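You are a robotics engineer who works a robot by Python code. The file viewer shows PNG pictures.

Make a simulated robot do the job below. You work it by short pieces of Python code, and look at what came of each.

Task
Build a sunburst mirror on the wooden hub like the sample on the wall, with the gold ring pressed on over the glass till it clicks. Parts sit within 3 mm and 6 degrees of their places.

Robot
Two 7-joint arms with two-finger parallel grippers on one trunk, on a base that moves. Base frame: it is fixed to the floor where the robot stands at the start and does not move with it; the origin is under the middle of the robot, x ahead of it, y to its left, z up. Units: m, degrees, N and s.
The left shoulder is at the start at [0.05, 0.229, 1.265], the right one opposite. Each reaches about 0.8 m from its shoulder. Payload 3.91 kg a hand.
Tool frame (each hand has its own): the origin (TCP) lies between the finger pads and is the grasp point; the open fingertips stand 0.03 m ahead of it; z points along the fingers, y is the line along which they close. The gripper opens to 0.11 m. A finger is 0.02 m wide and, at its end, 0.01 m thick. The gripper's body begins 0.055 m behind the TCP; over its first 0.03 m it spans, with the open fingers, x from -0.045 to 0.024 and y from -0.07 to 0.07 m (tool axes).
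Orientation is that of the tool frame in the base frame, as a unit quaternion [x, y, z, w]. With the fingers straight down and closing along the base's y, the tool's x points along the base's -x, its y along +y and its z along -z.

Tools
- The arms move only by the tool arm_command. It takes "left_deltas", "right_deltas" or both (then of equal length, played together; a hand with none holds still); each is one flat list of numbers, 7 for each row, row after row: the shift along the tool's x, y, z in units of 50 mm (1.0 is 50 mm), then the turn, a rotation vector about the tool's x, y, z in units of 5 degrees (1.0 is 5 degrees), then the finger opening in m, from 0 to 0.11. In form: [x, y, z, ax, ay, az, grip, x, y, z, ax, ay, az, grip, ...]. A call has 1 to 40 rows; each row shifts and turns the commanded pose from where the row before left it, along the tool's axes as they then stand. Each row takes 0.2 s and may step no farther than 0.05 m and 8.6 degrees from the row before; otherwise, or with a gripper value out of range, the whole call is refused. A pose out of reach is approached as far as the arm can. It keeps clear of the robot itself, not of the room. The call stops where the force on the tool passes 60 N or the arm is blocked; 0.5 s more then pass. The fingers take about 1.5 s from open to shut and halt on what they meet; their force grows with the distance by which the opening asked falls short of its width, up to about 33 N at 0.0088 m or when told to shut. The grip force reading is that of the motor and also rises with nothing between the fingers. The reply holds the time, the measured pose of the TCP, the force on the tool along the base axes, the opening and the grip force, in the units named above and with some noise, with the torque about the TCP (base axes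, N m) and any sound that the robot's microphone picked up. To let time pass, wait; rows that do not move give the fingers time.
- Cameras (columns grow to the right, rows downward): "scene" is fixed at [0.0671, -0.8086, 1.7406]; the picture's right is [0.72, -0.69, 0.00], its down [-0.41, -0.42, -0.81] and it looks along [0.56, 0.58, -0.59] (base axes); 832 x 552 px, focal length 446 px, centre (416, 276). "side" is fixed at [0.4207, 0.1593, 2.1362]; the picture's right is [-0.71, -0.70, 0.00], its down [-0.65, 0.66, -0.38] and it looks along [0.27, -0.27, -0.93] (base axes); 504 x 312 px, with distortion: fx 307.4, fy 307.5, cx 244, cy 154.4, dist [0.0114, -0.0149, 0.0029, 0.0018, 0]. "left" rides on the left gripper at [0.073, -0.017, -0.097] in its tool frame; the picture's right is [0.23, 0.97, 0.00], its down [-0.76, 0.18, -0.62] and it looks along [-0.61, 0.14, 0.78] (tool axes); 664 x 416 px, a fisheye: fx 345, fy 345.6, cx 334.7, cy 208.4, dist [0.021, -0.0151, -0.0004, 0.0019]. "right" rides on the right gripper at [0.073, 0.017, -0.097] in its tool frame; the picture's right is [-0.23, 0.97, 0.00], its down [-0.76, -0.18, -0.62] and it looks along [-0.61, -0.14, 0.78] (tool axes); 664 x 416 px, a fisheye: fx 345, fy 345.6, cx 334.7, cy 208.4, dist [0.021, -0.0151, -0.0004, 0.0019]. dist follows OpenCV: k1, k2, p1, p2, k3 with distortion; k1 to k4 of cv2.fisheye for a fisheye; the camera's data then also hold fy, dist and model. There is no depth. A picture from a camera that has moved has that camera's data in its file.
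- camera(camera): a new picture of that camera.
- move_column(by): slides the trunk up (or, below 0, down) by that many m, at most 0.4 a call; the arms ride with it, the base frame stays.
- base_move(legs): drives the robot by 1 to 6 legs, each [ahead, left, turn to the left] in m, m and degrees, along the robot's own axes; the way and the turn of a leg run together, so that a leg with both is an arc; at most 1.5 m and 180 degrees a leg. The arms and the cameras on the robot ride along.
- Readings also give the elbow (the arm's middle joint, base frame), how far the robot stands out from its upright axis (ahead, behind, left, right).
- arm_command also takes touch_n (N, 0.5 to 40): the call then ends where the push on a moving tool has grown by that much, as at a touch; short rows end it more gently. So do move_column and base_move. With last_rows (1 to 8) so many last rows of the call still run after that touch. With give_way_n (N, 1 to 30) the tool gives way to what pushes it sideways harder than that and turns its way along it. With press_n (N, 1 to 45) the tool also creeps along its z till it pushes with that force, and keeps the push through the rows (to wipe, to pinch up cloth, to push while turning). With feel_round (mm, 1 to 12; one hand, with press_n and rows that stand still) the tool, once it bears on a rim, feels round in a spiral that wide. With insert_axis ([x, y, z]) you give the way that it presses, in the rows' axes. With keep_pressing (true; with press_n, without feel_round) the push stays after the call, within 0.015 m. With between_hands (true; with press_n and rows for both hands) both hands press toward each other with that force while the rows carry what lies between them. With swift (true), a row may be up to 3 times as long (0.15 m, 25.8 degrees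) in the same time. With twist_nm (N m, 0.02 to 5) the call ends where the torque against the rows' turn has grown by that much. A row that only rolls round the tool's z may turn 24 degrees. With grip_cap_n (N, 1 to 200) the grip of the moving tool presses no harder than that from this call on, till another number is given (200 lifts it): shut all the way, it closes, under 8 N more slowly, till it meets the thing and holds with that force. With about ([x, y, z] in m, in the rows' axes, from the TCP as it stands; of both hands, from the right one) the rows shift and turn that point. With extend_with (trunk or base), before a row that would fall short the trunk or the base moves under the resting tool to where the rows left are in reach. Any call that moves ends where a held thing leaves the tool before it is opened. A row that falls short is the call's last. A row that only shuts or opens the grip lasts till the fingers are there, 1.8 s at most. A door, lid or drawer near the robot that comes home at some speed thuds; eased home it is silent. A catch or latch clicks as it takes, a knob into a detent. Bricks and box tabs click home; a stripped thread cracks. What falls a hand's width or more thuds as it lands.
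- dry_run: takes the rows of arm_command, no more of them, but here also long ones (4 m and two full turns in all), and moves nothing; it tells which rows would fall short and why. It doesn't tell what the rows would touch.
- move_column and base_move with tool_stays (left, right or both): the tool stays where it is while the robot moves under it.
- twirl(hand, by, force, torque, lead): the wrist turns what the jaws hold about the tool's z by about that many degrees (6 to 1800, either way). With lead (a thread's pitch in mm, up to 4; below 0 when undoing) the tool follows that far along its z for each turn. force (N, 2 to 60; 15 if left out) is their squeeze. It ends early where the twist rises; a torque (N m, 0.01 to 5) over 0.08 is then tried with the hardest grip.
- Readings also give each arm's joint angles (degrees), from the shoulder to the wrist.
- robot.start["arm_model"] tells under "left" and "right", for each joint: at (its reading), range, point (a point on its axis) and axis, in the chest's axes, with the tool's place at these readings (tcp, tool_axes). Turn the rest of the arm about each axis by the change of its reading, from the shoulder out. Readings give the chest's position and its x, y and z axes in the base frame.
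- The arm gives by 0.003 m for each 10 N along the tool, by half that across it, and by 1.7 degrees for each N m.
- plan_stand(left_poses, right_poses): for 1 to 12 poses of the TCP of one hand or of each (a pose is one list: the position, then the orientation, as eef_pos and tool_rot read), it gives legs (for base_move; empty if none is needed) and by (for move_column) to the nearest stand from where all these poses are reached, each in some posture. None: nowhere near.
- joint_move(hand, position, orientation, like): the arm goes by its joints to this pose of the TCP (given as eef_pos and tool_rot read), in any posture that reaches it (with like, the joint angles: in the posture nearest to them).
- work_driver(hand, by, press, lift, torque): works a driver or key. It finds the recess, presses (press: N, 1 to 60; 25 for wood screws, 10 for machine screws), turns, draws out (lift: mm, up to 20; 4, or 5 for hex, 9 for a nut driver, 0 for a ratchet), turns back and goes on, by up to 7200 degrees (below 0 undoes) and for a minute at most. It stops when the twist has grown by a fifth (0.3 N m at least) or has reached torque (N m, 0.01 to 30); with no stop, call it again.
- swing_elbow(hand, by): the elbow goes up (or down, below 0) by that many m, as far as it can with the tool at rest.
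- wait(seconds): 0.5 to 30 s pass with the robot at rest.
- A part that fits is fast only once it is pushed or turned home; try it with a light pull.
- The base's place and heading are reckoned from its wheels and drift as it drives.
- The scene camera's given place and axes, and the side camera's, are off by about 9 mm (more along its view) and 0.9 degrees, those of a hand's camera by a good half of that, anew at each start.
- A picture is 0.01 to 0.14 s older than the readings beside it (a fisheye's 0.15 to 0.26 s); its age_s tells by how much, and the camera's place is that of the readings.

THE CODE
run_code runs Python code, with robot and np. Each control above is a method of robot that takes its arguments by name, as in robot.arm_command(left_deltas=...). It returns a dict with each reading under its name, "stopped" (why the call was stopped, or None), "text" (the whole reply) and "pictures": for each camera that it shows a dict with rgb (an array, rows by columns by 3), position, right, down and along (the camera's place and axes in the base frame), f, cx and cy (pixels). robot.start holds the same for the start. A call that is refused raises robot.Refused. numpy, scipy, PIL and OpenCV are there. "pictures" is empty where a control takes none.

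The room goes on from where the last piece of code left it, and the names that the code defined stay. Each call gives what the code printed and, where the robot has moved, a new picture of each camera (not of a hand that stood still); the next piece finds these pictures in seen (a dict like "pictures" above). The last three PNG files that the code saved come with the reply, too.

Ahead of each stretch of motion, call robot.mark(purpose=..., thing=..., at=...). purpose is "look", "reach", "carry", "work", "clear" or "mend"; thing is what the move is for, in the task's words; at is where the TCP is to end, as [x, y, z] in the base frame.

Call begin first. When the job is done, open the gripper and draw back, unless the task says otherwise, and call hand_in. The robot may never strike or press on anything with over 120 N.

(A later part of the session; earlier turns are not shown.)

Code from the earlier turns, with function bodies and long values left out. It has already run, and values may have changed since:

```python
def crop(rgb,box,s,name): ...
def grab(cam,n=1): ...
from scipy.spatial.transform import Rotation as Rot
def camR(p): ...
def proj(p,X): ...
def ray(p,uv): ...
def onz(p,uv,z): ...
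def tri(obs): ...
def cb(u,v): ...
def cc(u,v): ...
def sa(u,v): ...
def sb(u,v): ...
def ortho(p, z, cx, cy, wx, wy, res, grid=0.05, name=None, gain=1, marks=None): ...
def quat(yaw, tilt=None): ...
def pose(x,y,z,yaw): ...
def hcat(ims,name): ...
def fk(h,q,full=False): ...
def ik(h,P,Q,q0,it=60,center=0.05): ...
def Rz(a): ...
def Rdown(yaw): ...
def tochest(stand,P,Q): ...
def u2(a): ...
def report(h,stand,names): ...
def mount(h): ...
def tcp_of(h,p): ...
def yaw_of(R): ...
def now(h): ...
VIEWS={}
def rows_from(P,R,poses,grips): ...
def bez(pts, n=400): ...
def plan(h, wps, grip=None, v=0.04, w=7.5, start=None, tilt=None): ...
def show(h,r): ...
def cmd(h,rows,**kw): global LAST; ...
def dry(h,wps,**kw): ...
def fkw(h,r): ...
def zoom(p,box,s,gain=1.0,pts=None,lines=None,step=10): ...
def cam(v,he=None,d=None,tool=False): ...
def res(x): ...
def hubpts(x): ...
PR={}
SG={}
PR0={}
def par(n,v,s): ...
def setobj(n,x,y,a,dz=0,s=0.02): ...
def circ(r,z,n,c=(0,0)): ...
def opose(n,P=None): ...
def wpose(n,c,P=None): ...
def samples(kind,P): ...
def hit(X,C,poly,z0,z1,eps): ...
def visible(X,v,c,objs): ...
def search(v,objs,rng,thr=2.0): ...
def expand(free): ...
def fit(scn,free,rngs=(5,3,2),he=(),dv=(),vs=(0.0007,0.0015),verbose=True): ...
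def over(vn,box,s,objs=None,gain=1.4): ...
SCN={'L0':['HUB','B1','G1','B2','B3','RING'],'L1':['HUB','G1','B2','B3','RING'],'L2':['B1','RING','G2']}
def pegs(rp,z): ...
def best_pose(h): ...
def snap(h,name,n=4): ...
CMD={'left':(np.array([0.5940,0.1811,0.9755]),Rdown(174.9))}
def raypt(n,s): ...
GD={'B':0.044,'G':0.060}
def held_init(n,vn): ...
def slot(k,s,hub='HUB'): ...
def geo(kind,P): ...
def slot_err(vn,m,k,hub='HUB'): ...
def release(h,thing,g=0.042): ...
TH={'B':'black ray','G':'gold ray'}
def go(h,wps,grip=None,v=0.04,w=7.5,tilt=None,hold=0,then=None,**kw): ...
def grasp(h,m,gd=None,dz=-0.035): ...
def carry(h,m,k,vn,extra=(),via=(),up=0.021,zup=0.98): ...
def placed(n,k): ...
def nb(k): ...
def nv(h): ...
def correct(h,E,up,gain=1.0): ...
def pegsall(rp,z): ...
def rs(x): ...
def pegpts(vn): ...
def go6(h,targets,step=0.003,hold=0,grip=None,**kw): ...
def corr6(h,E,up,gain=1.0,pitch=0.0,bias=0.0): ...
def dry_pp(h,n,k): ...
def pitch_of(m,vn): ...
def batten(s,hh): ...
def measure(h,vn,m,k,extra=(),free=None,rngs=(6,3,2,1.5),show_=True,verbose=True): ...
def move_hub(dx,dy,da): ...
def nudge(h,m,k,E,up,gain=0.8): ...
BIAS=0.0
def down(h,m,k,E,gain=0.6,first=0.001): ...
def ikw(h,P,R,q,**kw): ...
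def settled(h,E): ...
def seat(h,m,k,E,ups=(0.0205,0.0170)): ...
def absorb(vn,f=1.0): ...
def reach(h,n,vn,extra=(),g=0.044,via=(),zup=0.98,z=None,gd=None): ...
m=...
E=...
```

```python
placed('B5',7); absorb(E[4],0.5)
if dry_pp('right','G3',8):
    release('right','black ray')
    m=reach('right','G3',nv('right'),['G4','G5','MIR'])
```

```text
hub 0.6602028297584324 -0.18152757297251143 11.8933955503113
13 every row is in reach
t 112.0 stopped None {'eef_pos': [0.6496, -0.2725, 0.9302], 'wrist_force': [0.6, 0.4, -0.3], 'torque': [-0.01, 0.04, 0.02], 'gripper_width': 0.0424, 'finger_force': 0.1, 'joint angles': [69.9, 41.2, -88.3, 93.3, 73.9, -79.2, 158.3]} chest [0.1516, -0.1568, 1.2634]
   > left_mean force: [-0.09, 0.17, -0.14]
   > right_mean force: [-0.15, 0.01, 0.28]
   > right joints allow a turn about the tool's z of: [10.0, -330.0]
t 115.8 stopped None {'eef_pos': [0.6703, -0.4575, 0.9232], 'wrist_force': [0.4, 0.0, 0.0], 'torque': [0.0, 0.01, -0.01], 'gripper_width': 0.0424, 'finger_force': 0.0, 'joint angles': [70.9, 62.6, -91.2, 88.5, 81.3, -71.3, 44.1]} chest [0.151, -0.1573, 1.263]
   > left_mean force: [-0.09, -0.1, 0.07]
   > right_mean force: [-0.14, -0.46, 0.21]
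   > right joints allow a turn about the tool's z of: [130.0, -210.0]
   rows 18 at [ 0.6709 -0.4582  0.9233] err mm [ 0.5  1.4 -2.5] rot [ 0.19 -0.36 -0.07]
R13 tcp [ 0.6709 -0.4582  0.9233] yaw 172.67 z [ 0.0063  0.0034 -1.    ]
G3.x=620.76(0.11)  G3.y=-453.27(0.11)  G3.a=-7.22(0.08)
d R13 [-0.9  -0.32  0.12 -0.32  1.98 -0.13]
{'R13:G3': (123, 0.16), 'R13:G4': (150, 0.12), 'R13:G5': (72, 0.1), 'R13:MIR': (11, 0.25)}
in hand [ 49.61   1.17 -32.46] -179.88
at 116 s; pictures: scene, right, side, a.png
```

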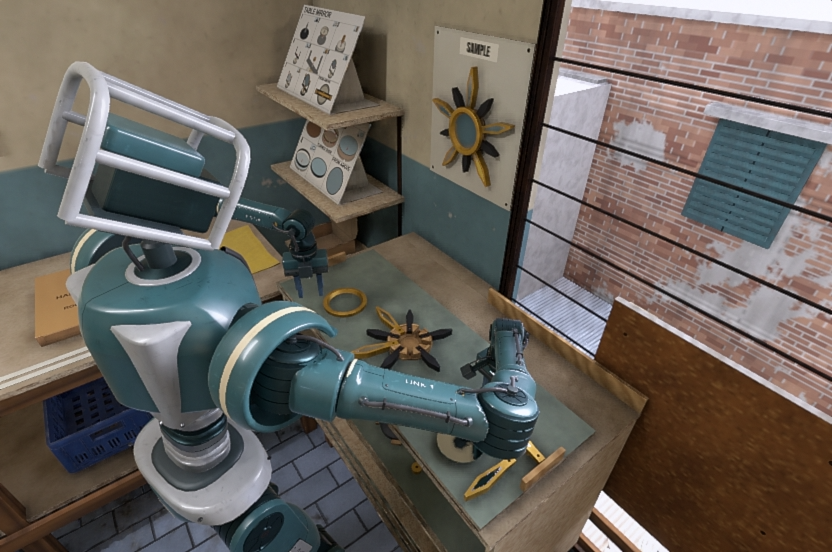

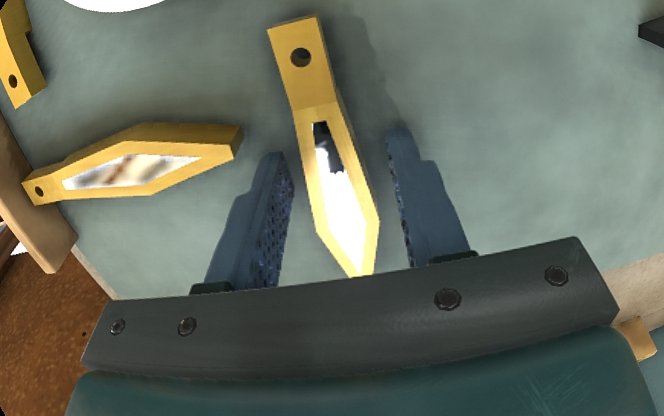

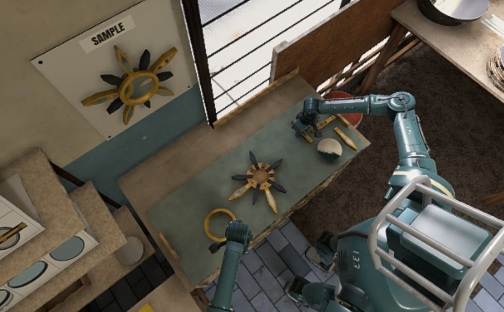

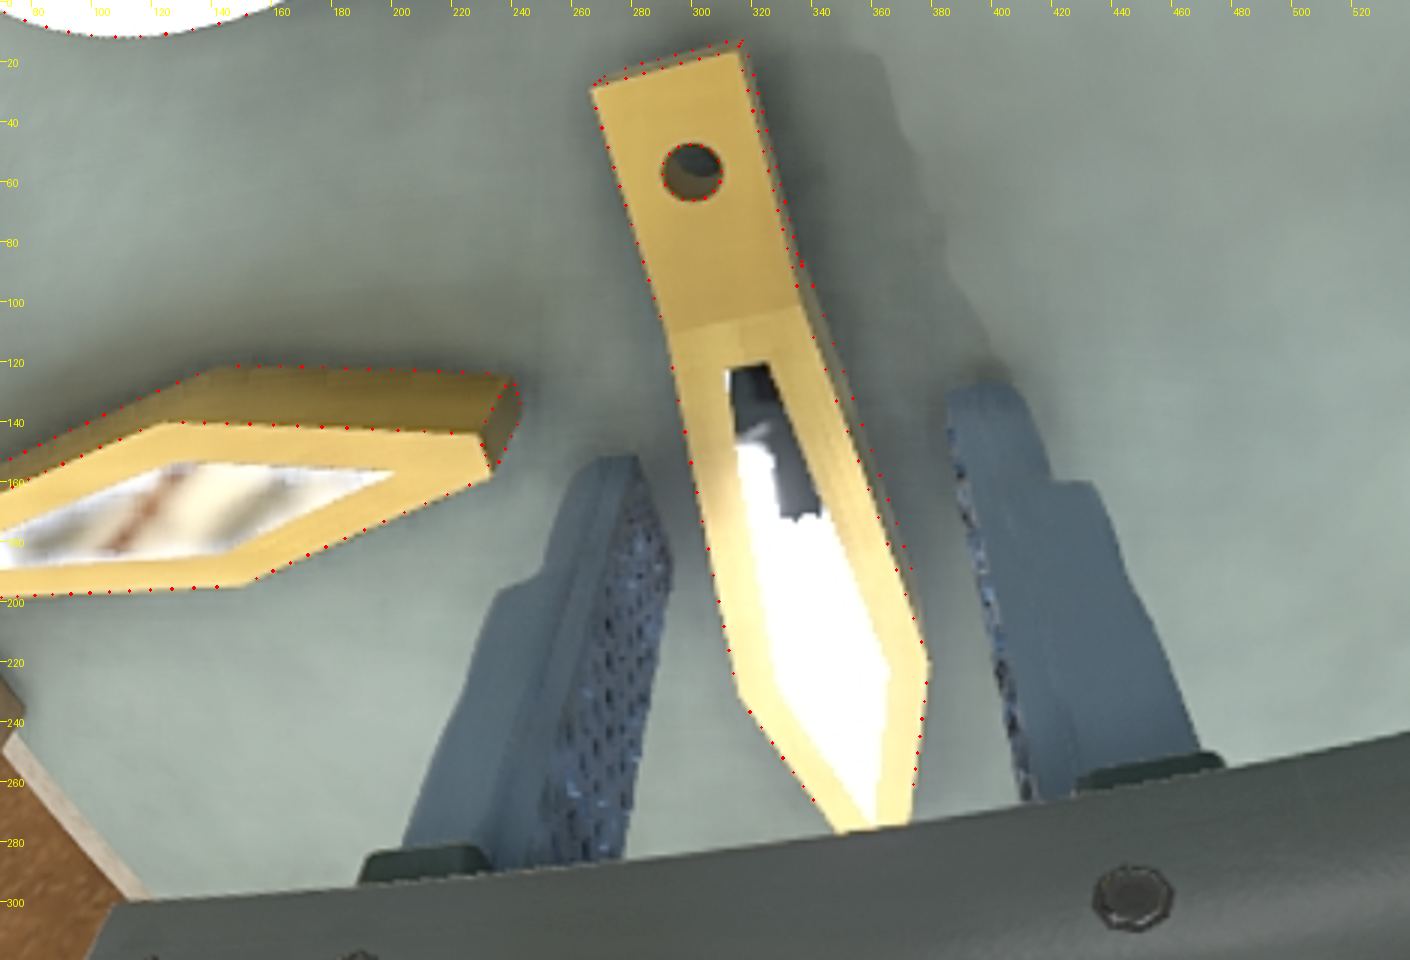

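```python
def close(h,m):
    r=cmd(h,[0,0,0,0,0,0,0.010]); setobj(m,PR[m+'.x'],0,180,PR[m+'.dz']+0.0003,s=0.003); SG[m+'.dz']=0.0007; SG[m+'.rx']=0.01; SG[m+'.ry']=0.015
    return 0.017<r[h+'_gripper_width']<0.03
CMD['right']=(CMD['right'][0]+[0,0,-0.0015],CMD['right'][1])
if close('right',m):
    E=carry('right',m,8,nv('right'),up=0.027)
    E=seat('right',m,8,E,ups=(0.0215,0.018))
```

```text
t 116.6 stopped None {'eef_pos': [0.6703, -0.4575, 0.9232], 'wrist_force': [-1.0, 0.0, -0.3], 'torque': [-0.01, -0.02, -0.03], 'gripper_width': 0.0235, 'finger_force': 33.0, 'joint angles': [70.9, 62.6, -91.1, 88.5, 81.3, -71.4, 43.9]} chest [0.151, -0.1574, 1.263]
   > left_mean force: [0.07, 0.34, 0.27]
   > right_mean force: [-0.2, -0.36, 0.24]
   > right joints allow a turn about the tool's z of: [130.0, -210.0]
t 119.5 stopped None {'eef_pos': [0.7071, -0.265, 0.9492], 'wrist_force': [0.1, -0.3, -0.6], 'torque': [-0.02, 0.01, 0.0], 'gripper_width': 0.0235, 'finger_force': 32.8, 'joint angles': [73.8, 35.2, -87.4, 79.0, 78.1, -80.4, 113.7]} chest [0.1514, -0.1578, 1.2641]
   > left_mean force: [-0.14, -0.19, -0.15]
   > right_mean force: [0.25, 0.39, -0.16]
   > right joints allow a turn about the tool's z of: [60.0, -280.0]
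   rows 14 at [ 0.7077 -0.2658  0.9494] err mm [ 0.3 -2.3 -0.5] rot [ 0.33 -0.39  0.27]
R14 tcp [ 0.7077 -0.2658  0.9494] yaw 120.17 z [ 0.0067  0.0058 -1.    ]
G3@.x=50.25(0.10)  G3@.y=-0.04(0.07)  G3@.a=179.82(0.11)  G3@.dz=-32.32(0.33)  G3@.rx=-0.36(0.27)  G3@.ry=0.39(0.28)  B5p.x=654.94(0.06)  B5p.y=-226.10(0.08)  B5p.a=264.22(0.11)  B4p.x=701.22(0.11)  B4p.y=-199.45(0.09)  B4p.a=335.61(0.11)
d R14 [-0.38  0.45 -0.35  0.42  0.4  -0.07]
{'R14:HUB': (110, 0.14), 'R14:G3@': (95, 0.14), 'R14:B5p': (104, 0.14), 'R14:B4p': (74, 0.09)}
R14 G3@ hole vs peg: radial, lateral, up mm [ 0.93 -0.89 26.1 ] yaw 0.09 pitch(tip up) -0.51 roll 0.13
t 120.6 stopped None {'eef_pos': [0.7074, -0.2652, 0.947], 'wrist_force': [-0.5, -0.2, -0.1], 'torque': [0.0, 0.02, 0.01], 'gripper_width': 0.0235, 'finger_force': 32.6, 'joint angles': [73.5, 35.1, -87.4, 78.7, 78.0, -80.1, 113.5]} chest [0.1514, -0.1578, 1.2641]
   > left_mean force: [-0.06, 0.03, 0.17]
   > right_mean force: [0.25, -0.23, 0.11]
   > right joints allow a turn about the tool's z of: [60.0, -280.0]
   rows 4 at [ 0.7078 -0.2659  0.9468] err mm [ 0.2 -1.6  1.6] rot [ 0.36 -0.36  0.3 ]
R15 tcp [ 0.7078 -0.2659  0.9468] yaw 120.19 z [ 0.0062  0.0062 -1.    ]
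R15 G3@ hole vs peg: radial, lateral, up mm [ 1.51 -0.94 22.84] yaw 0.12 pitch(tip up) -0.54 roll 0.16
t 121.5 stopped None {'eef_pos': [0.7066, -0.2637, 0.94], 'wrist_force': [0.1, -0.3, -0.5], 'torque': [0.02, 0.02, 0.02], 'gripper_width': 0.0235, 'finger_force': 32.9, 'joint angles': [72.9, 34.4, -87.6, 77.9, 77.5, -79.5, 113.5]} chest [0.1514, -0.1578, 1.2641]
   > left_mean force: [-0.27, -0.2, -0.02]
   > right_mean force: [0.32, 0.03, 0.21]
   > right joints allow a turn about the tool's z of: [60.0, -280.0]
   rows 4 at [ 0.7075 -0.2638  0.9402] err mm [-0.2 -0.9 -0.2] rot [ 0.3  -0.41  0.26]
R16 tcp [ 0.7075 -0.2638  0.9402] yaw 120.15 z [ 0.0071  0.0052 -1.    ]
R16 G3@ hole vs peg: radial, lateral, up mm [-1.13  0.29 17.79] yaw 0.17 pitch(tip up) -0.46 roll 0.15
t 123.8 stopped stopped in row 9 (right hand): the force on the tool changed by as much as was asked; the commanded pose now lies on the row's line, as far along as the tool got {'eef_pos': [0.7065, -0.2638, 0.923], 'wrist_force': [0.1, -0.3, -0.1], 'torque': [-0.06, 0.02, -0.02], 'gripper_width': 0.0235, 'finger_force': 33.5, 'joint angles': [71.3, 33.8, -87.8, 76.6, 76.5, -78.0, 113.0]} chest [0.1513, -0.1578, 1.264]
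   > right joints allow a turn about the tool's z of: [60.0, -280.0]
   > stopped in row 9 (right hand): the force on the tool changed by as much as was asked; the commanded pose now lies on the row's line, as far along as the tool got
   rows 10 at [ 0.707  -0.2639  0.9238] err mm [-0.9 -0.3  4.1] rot [ 0.26 -0.4   0.35]
R17 tcp [ 0.707  -0.2639  0.9238] yaw 120.25 z [ 0.007   0.0046 -1.    ]
G3@.x=50.16(0.13)  G3@.y=-0.20(0.11)  G3@.a=179.80(0.13)  G3@.dz=-32.52(0.37)  G3@.rx=0.12(0.31)  G3@.ry=0.16(0.32)  B5p.x=654.96(0.06)  B5p.y=-226.14(0.06)  B5p.a=264.21(0.09)  B4p.x=701.14(0.08)  B4p.y=-199.52(0.07)  B4p.a=335.66(0.08)
d R17 [ 0.26  0.19 -0.49  0.37  0.79 -0.11]
{'R17:HUB': (155, 0.18), 'R17:G3@': (83, 0.17), 'R17:B5p': (101, 0.12), 'R17:B4p': (88, 0.13)}
R17 G3@ hole vs peg: radial, lateral, up mm [-0.48 -0.05  0.03] yaw 0.15 pitch(tip up) -0.23 roll 0.57
at 124 s; pictures: scene, right, side, a.png
```

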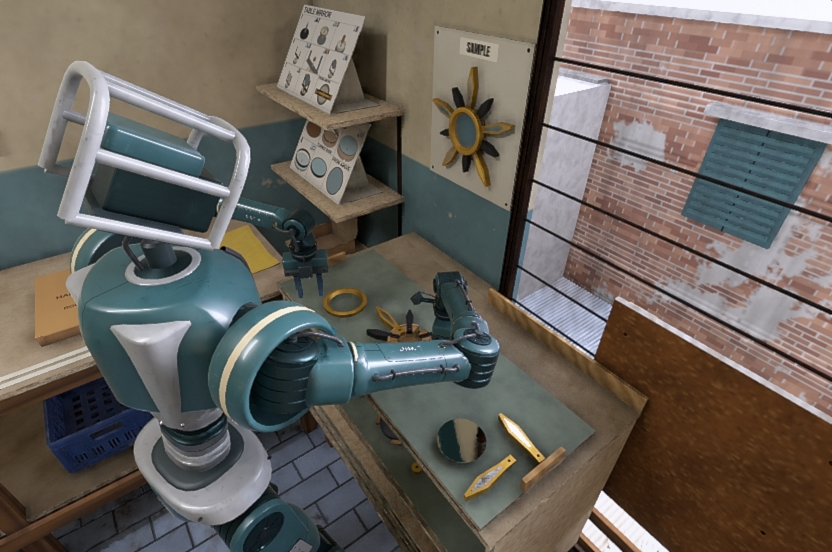

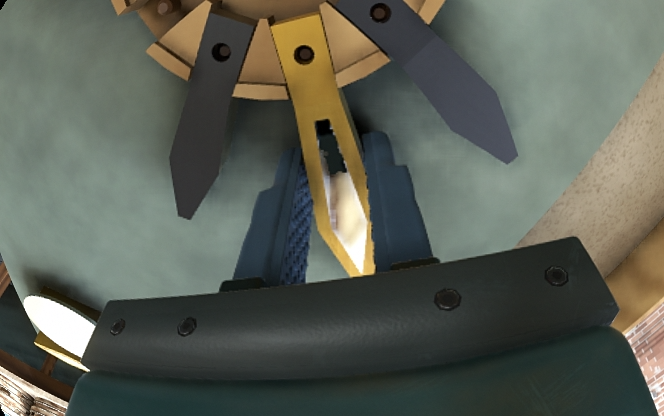

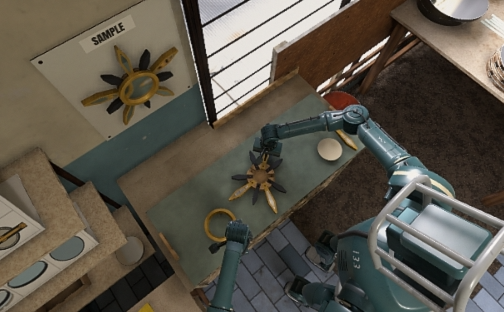

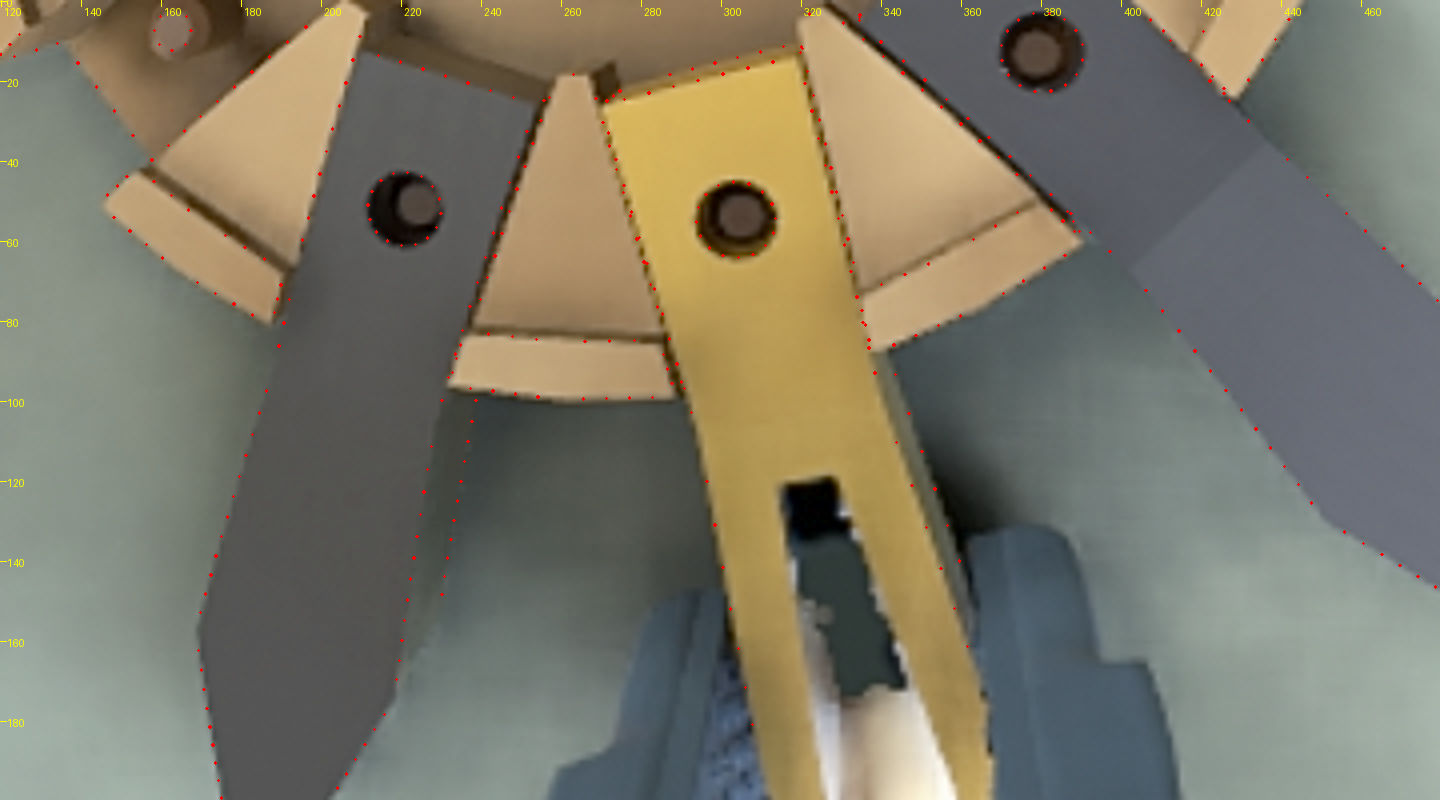

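```python
placed('G3',8)
CMD['right']=(CMD['right'][0],Rot.from_rotvec(np.radians([0.25,-0.35,0.25])).as_matrix()@CMD['right'][1])
if dry_pp('right','G4',0):
    release('right','gold ray')
    m=reach('right','G4',nv('right'),['G5','MIR'],z=PR['zt']+0.036)
```

```text
18 every row is in reach
t 124.3 stopped None {'eef_pos': [0.7064, -0.2637, 0.923], 'wrist_force': [0.7, 0.9, -1.1], 'torque': [0.01, 0.0, 0.0], 'gripper_width': 0.0424, 'finger_force': 0.1, 'joint angles': [71.3, 33.8, -87.8, 76.6, 76.5, -78.0, 113.0]} chest [0.1514, -0.1578, 1.2641]
   > left_mean force: [-0.19, -0.35, -0.11]
   > right_mean force: [0.24, 0.27, -0.22]
   > right joints allow a turn about the tool's z of: [60.0, -280.0]
t 129.2 stopped None {'eef_pos': [0.6278, -0.5612, 0.927], 'wrist_force': [0.1, 0.6, 0.0], 'torque': [0.01, -0.02, -0.04], 'gripper_width': 0.0424, 'finger_force': 0.0, 'joint angles': [67.7, 77.1, -90.4, 90.6, 84.8, -67.9, -54.0]} chest [0.1514, -0.1577, 1.264]
   > left_mean force: [-0.25, -0.02, 0.07]
   > right_mean force: [0.12, -0.26, -0.44]
   > right joints allow a turn about the tool's z of: [220.0, -110.0]
   rows 24 at [ 0.6288 -0.5609  0.926 ] err mm [-0.6 -0.4 -0.7] rot [ 0.3   0.05 -0.17]
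R18 tcp [ 0.6288 -0.5609  0.926 ] yaw -102.18 z [-0.0008  0.0052 -1.    ]
G4.x=619.11(0.11)  G4.y=-609.51(0.12)  G4.a=77.78(0.08)
d R18 [ 0.21 -0.15  0.14  0.52 -0.85 -1.07]
{'R18:G4': (124, 0.13), 'R18:G5': (131, 0.12), 'R18:MIR': (48, 0.08)}
in hand [ 49.68   0.64 -35.13] -179.98
at 129 s; pictures: scene, right, side, a.png
```

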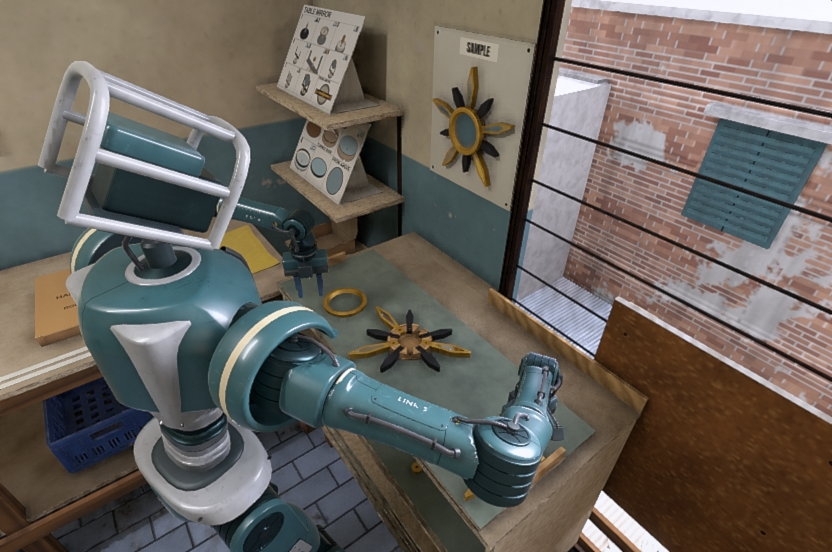

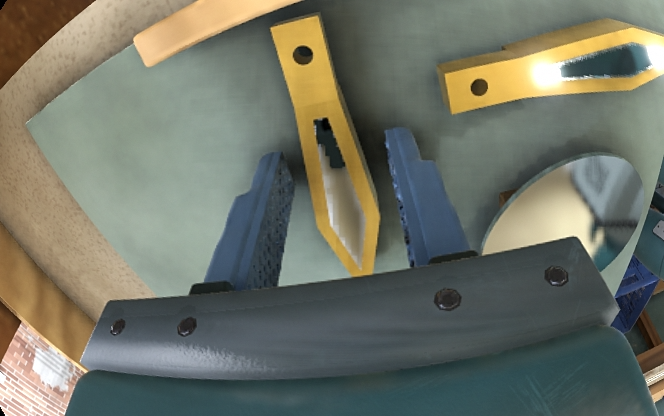

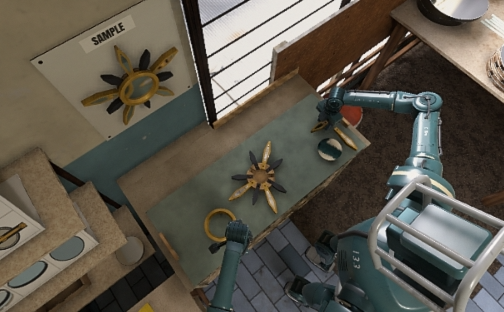

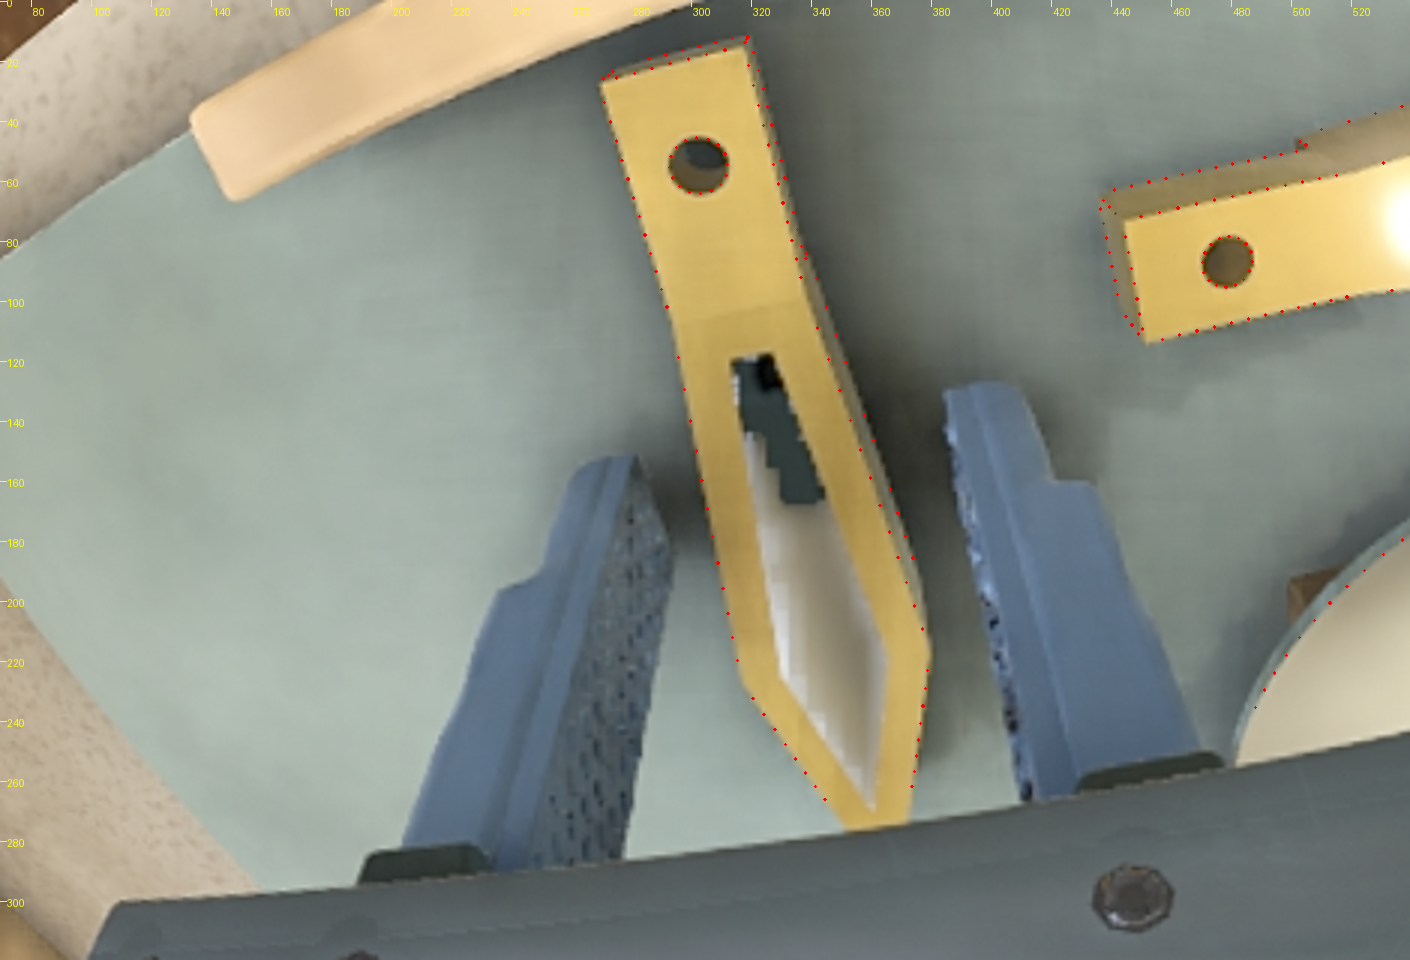

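```python
def carry(h,m,k,vn,extra=(),via=(),up=0.021,zup=0.98,off=(0,0)):
    xy,a=slot(k,PR[m+'.x']); P=CMD[h][0]; z0=PR['zt']-PR[m+'.dz']
    robot.mark(purpose='carry',thing=TH[m[0]],at=[*xy,z0])
    go(h,[(P[0]+off[0],P[1]+off[1],zup,None),*via,(*xy,zup,a+180),(*xy,z0+up,a+180)],hold=3,v=0.035)
    return measure(h,vn,m,k,extra,rngs=(12,8,4,2,1.5))
if close('right',m):
    E=carry('right',m,0,nv('right'),up=0.027,off=(0.001,0.006))
    E=seat('right',m,0,E,ups=(0.0215,0.018))
```

```text
t 130.0 stopped None {'eef_pos': [0.6279, -0.5611, 0.9272], 'wrist_force': [-0.3, 0.0, 0.2], 'torque': [0.02, -0.02, -0.03], 'gripper_width': 0.0234, 'finger_force': 33.0, 'joint angles': [67.8, 77.1, -90.4, 90.6, 84.8, -67.9, -54.0]} chest [0.1514, -0.1577, 1.264]
   > left_mean force: [-0.18, -0.38, 0.03]
   > right_mean force: [0.12, 0.01, 0.14]
   > right joints allow a turn about the tool's z of: [220.0, -110.0]
t 133.9 stopped None {'eef_pos': [0.7534, -0.1597, 0.9526], 'wrist_force': [0.2, 0.6, 0.2], 'torque': [0.02, 0.01, -0.02], 'gripper_width': 0.0234, 'finger_force': 33.1, 'joint angles': [76.0, 11.4, -86.9, 49.4, 79.5, -81.2, 35.6]} chest [0.1507, -0.1565, 1.265]
   > left_mean force: [0.05, -0.05, 0.03]
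   > right_mean force: [0.31, 0.09, -0.41]
   > right joints allow a turn about the tool's z of: [140.0, -200.0]
   rows 19 at [ 0.7531 -0.1597  0.9529] err mm [0.3 2.3 0.3] rot [0.25 0.01 0.25]
R19 tcp [ 0.7531 -0.1597  0.9529] yaw -167.86 z [-0.0003  0.0044 -1.    ]
G4@.x=49.94(0.10)  G4@.y=0.24(0.10)  G4@.a=180.17(0.11)  G4@.dz=-34.94(0.33)  G4@.rx=-0.01(0.31)  G4@.ry=0.40(0.28)  G3p.x=682.35(0.11)  G3p.y=-220.31(0.13)  G3p.a=300.16(0.11)  B4p.x=701.18(0.07)  B4p.y=-199.58(0.06)  B4p.a=335.58(0.11)  B1p.x=690.14(0.10)  B1p.y=-148.40(0.10)  B1p.a=46.08(0.13)  G1p.x=664.83(0.22)  G1p.y=-136.65(0.26)  G1p.a=81.85(0.17)
d R19 [-0.54 -1.14 -0.43  0.1   0.4   0.71]
{'R19:HUB': (112, 0.18), 'R19:G4@': (103, 0.15), 'R19:G3p': (78, 0.13), 'R19:B4p': (109, 0.12), 'R19:B1p': (75, 0.16), 'R19:G1p': (31, 0.05)}
R19 G4@ hole vs peg: radial, lateral, up mm [-0.24  0.83 26.74] yaw 0.46 pitch(tip up) -0.39 roll 0.26
t 134.8 stopped None {'eef_pos': [0.7535, -0.1621, 0.9475], 'wrist_force': [0.0, -0.6, -2.0], 'torque': [0.01, 0.0, -0.02], 'gripper_width': 0.0234, 'finger_force': 32.7, 'joint angles': [75.6, 11.2, -86.9, 48.7, 79.3, -80.8, 35.7]} chest [0.1507, -0.1565, 1.265]
   > left_mean force: [-0.09, 0.2, 0.26]
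   > right_mean force: [-0.07, 0.04, -0.33]
   > right joints allow a turn about the tool's z of: [140.0, -200.0]
   rows 4 at [ 0.7539 -0.1614  0.948 ] err mm [0.6 0.2 0.1] rot [ 0.25 -0.    0.13]
R20 tcp [ 0.7539 -0.1614  0.948 ] yaw -168.38 z [ 0.      0.0043 -1.    ]
R20 G4@ hole vs peg: radial, lateral, up mm [ 0.13  0.56 23.09] yaw -0.02 pitch(tip up) -0.37 roll 0.2
t 135.9 stopped None {'eef_pos': [0.7508, -0.1617, 0.943], 'wrist_force': [-0.6, -0.1, -0.6], 'torque': [-0.01, -0.01, -0.01], 'gripper_width': 0.0234, 'finger_force': 32.7, 'joint angles': [75.2, 11.3, -86.9, 48.8, 79.1, -80.4, 35.8]} chest [0.1507, -0.1565, 1.265]
   > left_mean force: [-0.09, 0.14, 0.0]
   > right_mean force: [-0.14, -0.64, -0.48]
   > right joints allow a turn about the tool's z of: [140.0, -200.0]
   rows 5 at [ 0.7524 -0.1616  0.9442] err mm [-0.9  0.4  1.4] rot [0.29 0.04 0.11]
R21 tcp [ 0.7524 -0.1616  0.9442] yaw -168.41 z [-0.0007  0.0051 -1.    ]
R21 G4@ hole vs peg: radial, lateral, up mm [-1.01 -0.06 17.96] yaw 0.0 pitch(tip up) -0.36 roll 0.25
t 137.2 stopped stopped in row 4 (right hand): the force on the tool changed by as much as was asked; the commanded pose now lies on the row's line, as far along as the tool got {'eef_pos': [0.7528, -0.1608, 0.9414], 'wrist_force': [-0.6, -0.3, -0.3], 'torque': [-0.02, 0.03, 0.01], 'gripper_width': 0.0234, 'finger_force': 33.1, 'joint angles': [74.8, 11.0, -86.8, 48.2, 78.9, -80.2, 35.5]} chest [0.1506, -0.1565, 1.265]
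   > right joints allow a turn about the tool's z of: [140.0, -200.0]
   > stopped in row 4 (right hand): the force on the tool changed by as much as was asked; the commanded pose now lies on the row's line, as far along as the tool got
   rows 10 at [ 0.7525 -0.1614  0.9411] err mm [-1.3  0.6 19.3] rot [0.29 0.09 0.13]
R22 tcp [ 0.7525 -0.1614  0.9411] yaw -168.39 z [-0.0015  0.005  -1.    ]
G4@.x=49.92(0.10)  G4@.y=0.22(0.09)  G4@.a=180.18(0.11)  G4@.dz=-34.28(0.33)  G4@.rx=0.12(0.28)  G4@.ry=1.04(0.27)  G3p.x=682.36(0.09)  G3p.y=-220.28(0.11)  G3p.a=300.19(0.09)  B4p.x=701.12(0.06)  B4p.y=-199.56(0.06)  B4p.a=335.60(0.10)  B1p.x=690.02(0.09)  B1p.y=-148.40(0.09)  B1p.a=46.08(0.11)  G1p.x=664.74(0.21)  G1p.y=-136.67(0.25)  G1p.a=81.87(0.15)
d R22 [-0.18 -0.05 -0.89 -0.68  0.94  2.7 ]
{'R22:HUB': (115, 0.12), 'R22:G4@': (96, 0.13), 'R22:G3p': (85, 0.1), 'R22:B4p': (108, 0.14), 'R22:B1p': (80, 0.19), 'R22:G1p': (32, 0.04)}
R22 G4@ hole vs peg: radial, lateral, up mm [-0.56  0.72 15.26] yaw 0.05 pitch(tip up) -1.13 roll 0.39
at 137 s; pictures: scene, right, side, a.png
```

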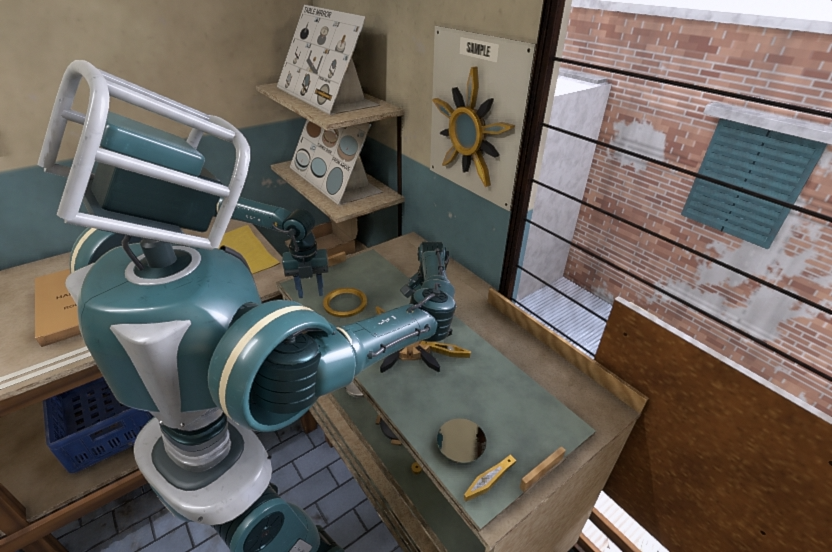

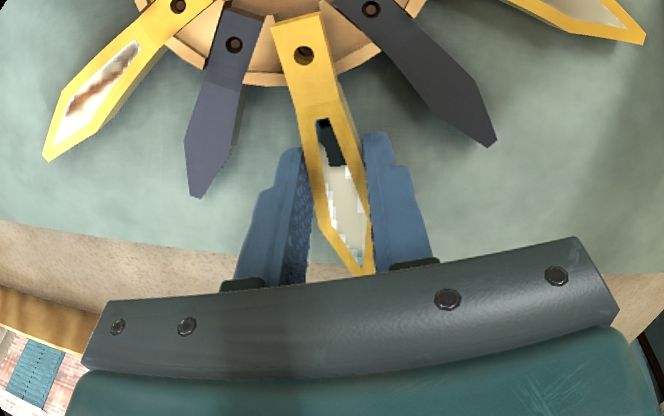

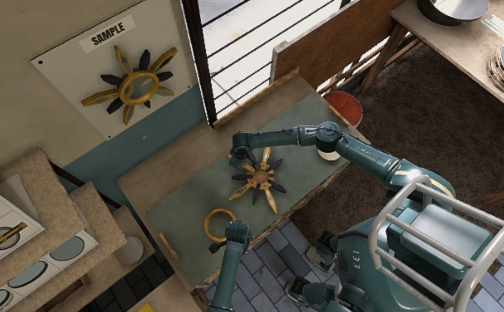

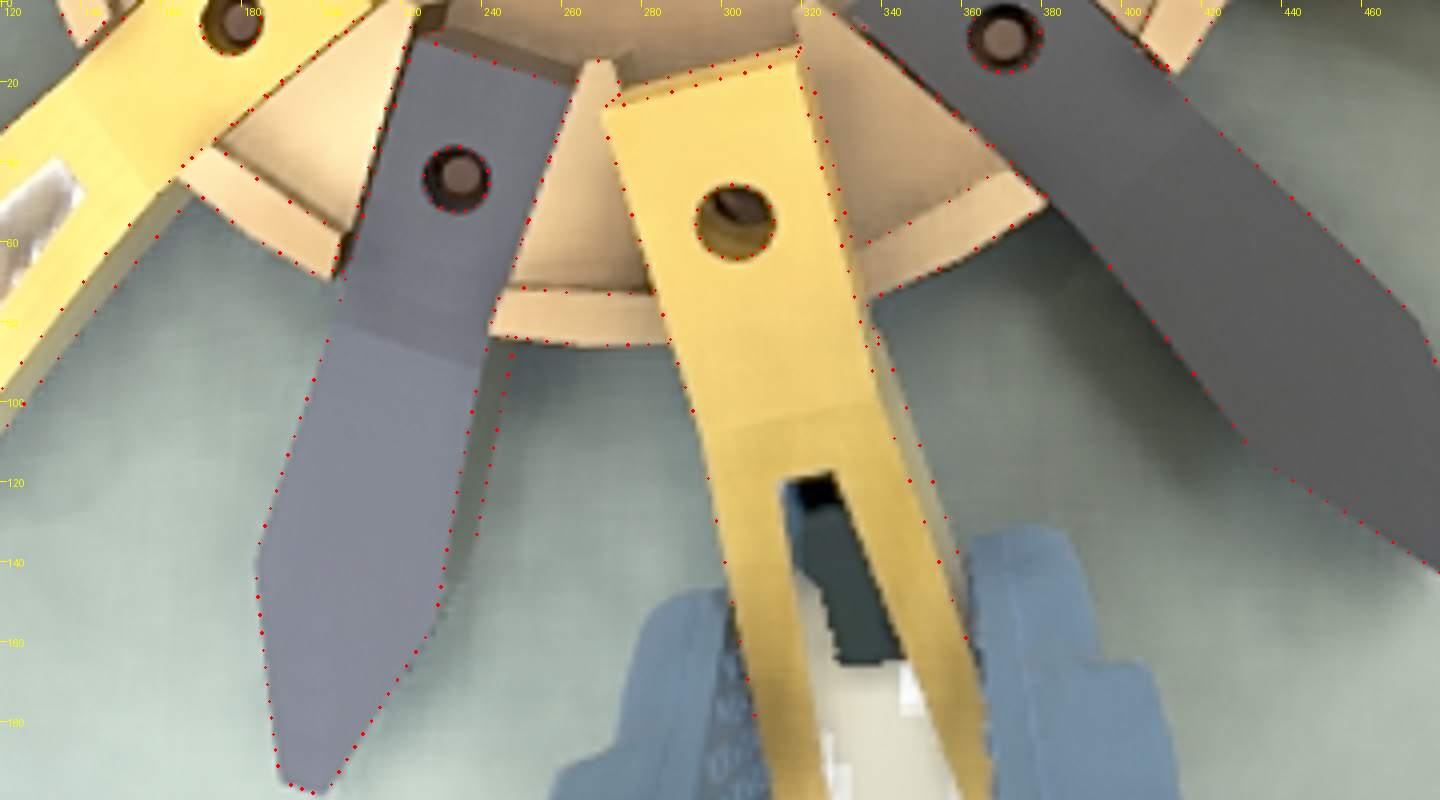

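```python
E=(E[0],0,*E[2:]); go6('right',[corr6('right',E,0.0147,gain=0.8,pitch=0.9)],hold=2); E=measure('right',nv('right'),m,0,verbose=False)
if abs(E[0][1])<0.0005 and abs(E[0][0]-BIAS)<0.0012: E=down('right',m,0,E,gain=0.6,first=0.001)
```

```text
t 137.8 stopped None {'eef_pos': [0.7537, -0.162, 0.9399], 'wrist_force': [0.0, 0.7, -0.1], 'torque': [0.01, -0.03, 0.0], 'gripper_width': 0.0234, 'finger_force': 33.2, 'joint angles': [74.8, 11.5, -87.0, 49.3, 78.4, -79.7, 36.2]} chest [0.1507, -0.1564, 1.265]
   > left_mean force: [0.12, -0.06, 0.21]
   > right_mean force: [-0.1, 0.67, -0.15]
   > right joints allow a turn about the tool's z of: [140.0, -210.0]
   rows 3 at [ 0.7531 -0.1618  0.9406] err mm [-0.9  0.7 -0.7] rot [0.08 0.28 0.13]
R23 tcp [ 0.7531 -0.1618  0.9406] yaw -168.39 z [ 0.0105  0.0047 -0.9999]
R23 G4@ hole vs peg: radial, lateral, up mm [-0.18 -0.19 14.57] yaw -0.02 pitch(tip up) -0.33 roll 0.06
t 139.8 stopped stopped in row 8 (right hand): the force on the tool changed by as much as was asked; the commanded pose now lies on the row's line, as far along as the tool got {'eef_pos': [0.7526, -0.1604, 0.9264], 'wrist_force': [0.2, -0.4, 0.3], 'torque': [-0.04, -0.03, 0.02], 'gripper_width': 0.0234, 'finger_force': 33.2, 'joint angles': [73.4, 10.5, -86.9, 47.1, 77.6, -78.3, 35.2]} chest [0.1505, -0.1565, 1.265]
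   > right joints allow a turn about the tool's z of: [140.0, -200.0]
   > stopped in row 8 (right hand): the force on the tool changed by as much as was asked; the commanded pose now lies on the row's line, as far along as the tool got
   rows 9 at [ 0.7532 -0.161   0.9265] err mm [-0.8  1.4  2.7] rot [0.11 0.13 0.15]
R24 tcp [ 0.7532 -0.161   0.9265] yaw -168.37 z [ 0.013   0.0051 -0.9999]
G4@.x=49.77(0.16)  G4@.y=0.24(0.12)  G4@.a=180.27(0.14)  G4@.dz=-34.52(0.42)  G4@.rx=0.08(0.32)  G4@.ry=0.61(0.38)  G3p.x=682.14(0.08)  G3p.y=-220.37(0.09)  G3p.a=299.94(0.08)  B4p.x=700.98(0.06)  B4p.y=-199.70(0.06)  B4p.a=335.34(0.10)  B1p.x=690.09(0.09)  B1p.y=-148.59(0.08)  B1p.a=45.93(0.10)  G1p.x=664.81(0.20)  G1p.y=-136.74(0.27)  G1p.a=81.64(0.15)
d R24 [-0.19 -0.73 -0.67 -1.44  0.62 -1.33]
{'R24:HUB': (140, 0.16), 'R24:G4@': (70, 0.11), 'R24:G3p': (87, 0.16), 'R24:B4p': (109, 0.19), 'R24:B1p': (76, 0.15), 'R24:G1p': (29, 0.05)}
R24 G4@ hole vs peg: radial, lateral, up mm [ 0.56  0.34 -0.07] yaw -0.07 pitch(tip up) 0.13 roll 0.14
at 140 s; pictures: scene, right, side, a.png
```

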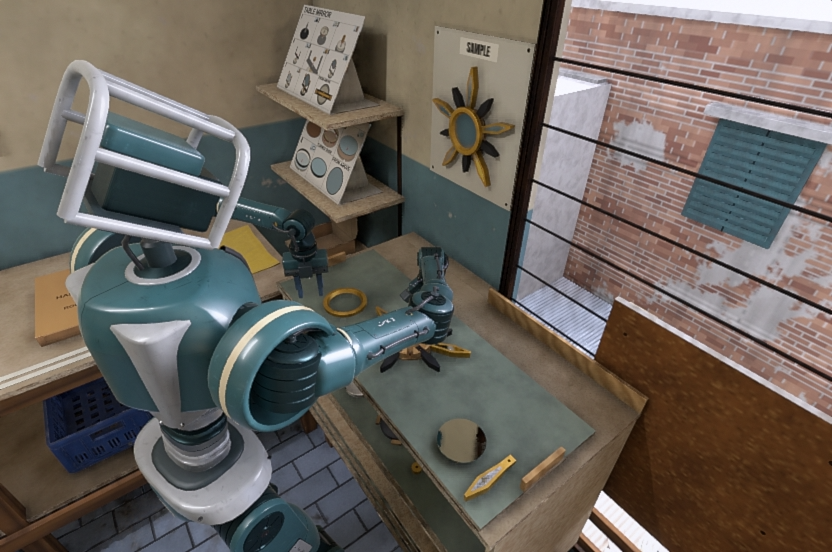

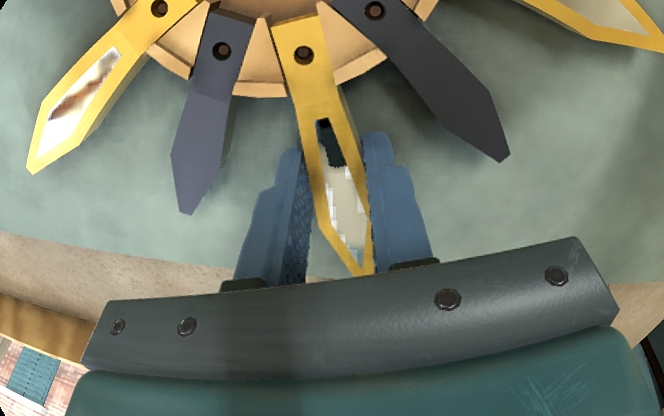

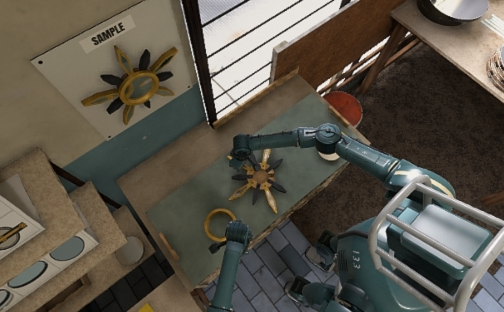

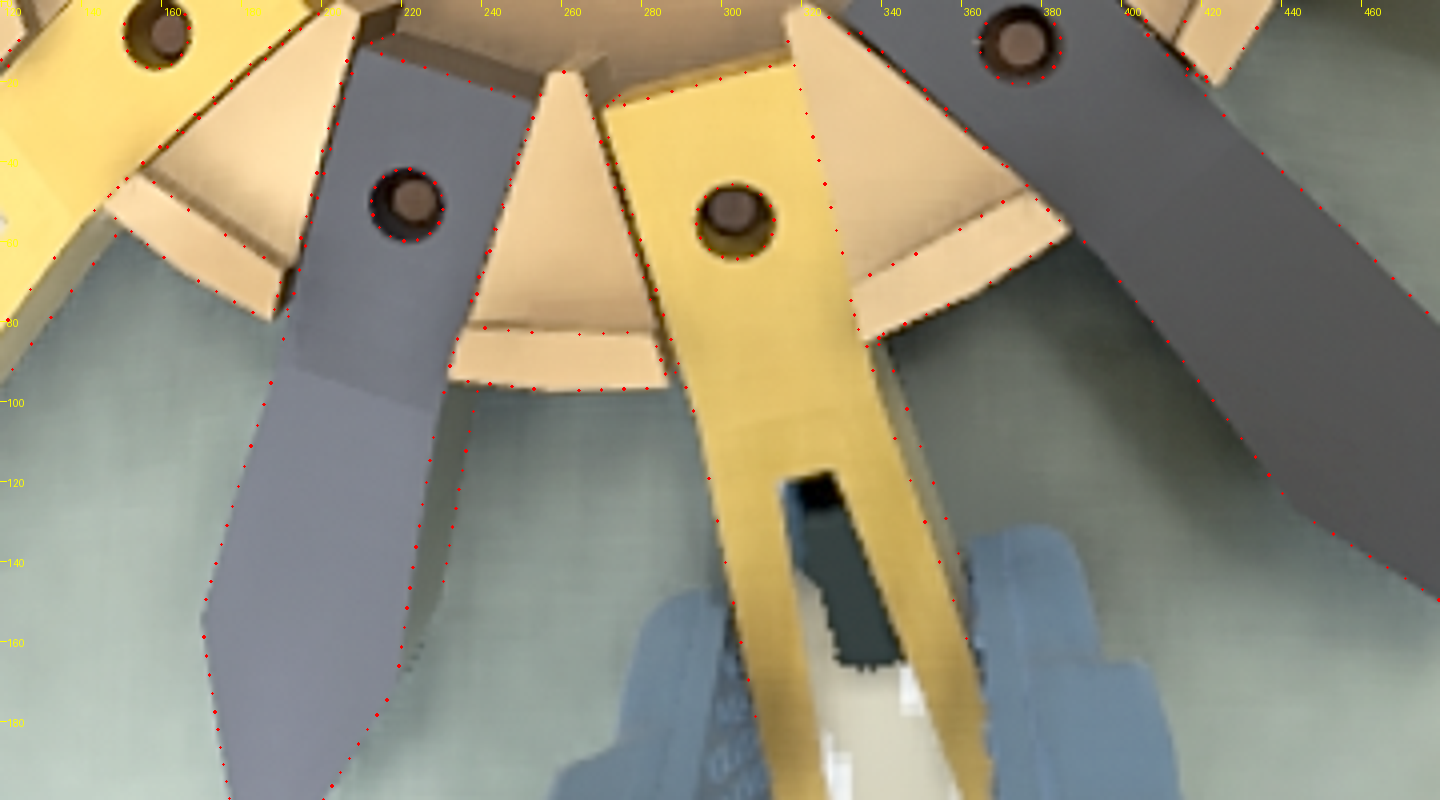

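```python
placed('G4',0)
if dry_pp('right','G5',6):
    release('right','gold ray',g=0.038)
    m=reach('right','G5',nv('right'),['MIR'],z=PR['zt']+0.036,g=0.038,zup=1.0)
```

```text
19 every row is in reach
t 140.4 stopped None {'eef_pos': [0.7525, -0.1605, 0.9263], 'wrist_force': [-0.6, 0.0, -0.5], 'torque': [0.0, -0.04, 0.02], 'gripper_width': 0.0385, 'finger_force': 0.0, 'joint angles': [73.4, 10.5, -86.9, 47.2, 77.6, -78.3, 35.2]} chest [0.1507, -0.1565, 1.265]
   > left_mean force: [-0.14, 0.18, -0.1]
   > right_mean force: [-0.31, 0.03, 0.01]
   > right joints allow a turn about the tool's z of: [140.0, -200.0]
t 146.3 stopped None {'eef_pos': [0.517, -0.5682, 0.9276], 'wrist_force': [0.2, -0.7, -0.6], 'torque': [0.01, 0.0, 0.0], 'gripper_width': 0.0385, 'finger_force': 0.0, 'joint angles': [64.3, 95.1, -94.9, 113.0, 79.5, -61.4, -143.5]} chest [0.151, -0.1568, 1.2644]
   > left_mean force: [0.39, -0.02, 0.01]
   > right_mean force: [-0.3, 0.11, -0.32]
   > right joints allow a turn about the tool's z of: [310.0, -20.0]
   rows 28 at [ 0.5166 -0.5687  0.9281] err mm [-0.2  0.6  1.3] rot [0.08 0.29 0.01]
R25 tcp [ 0.5166 -0.5687  0.9281] yaw -6.69 z [-0.005   0.0013 -1.    ]
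G5.x=565.91(0.31)  G5.y=-572.99(0.24)  G5.a=173.50(0.18)
d R25 [-0.79  0.84 -1.01 -7.98 -0.17  0.19]
{'R25:G5': (121, 0.17), 'R25:MIR': (67, 0.33)}
in hand [ 50.54   1.03 -36.11] -179.82
at 146 s; pictures: scene, right, side, a.png
```

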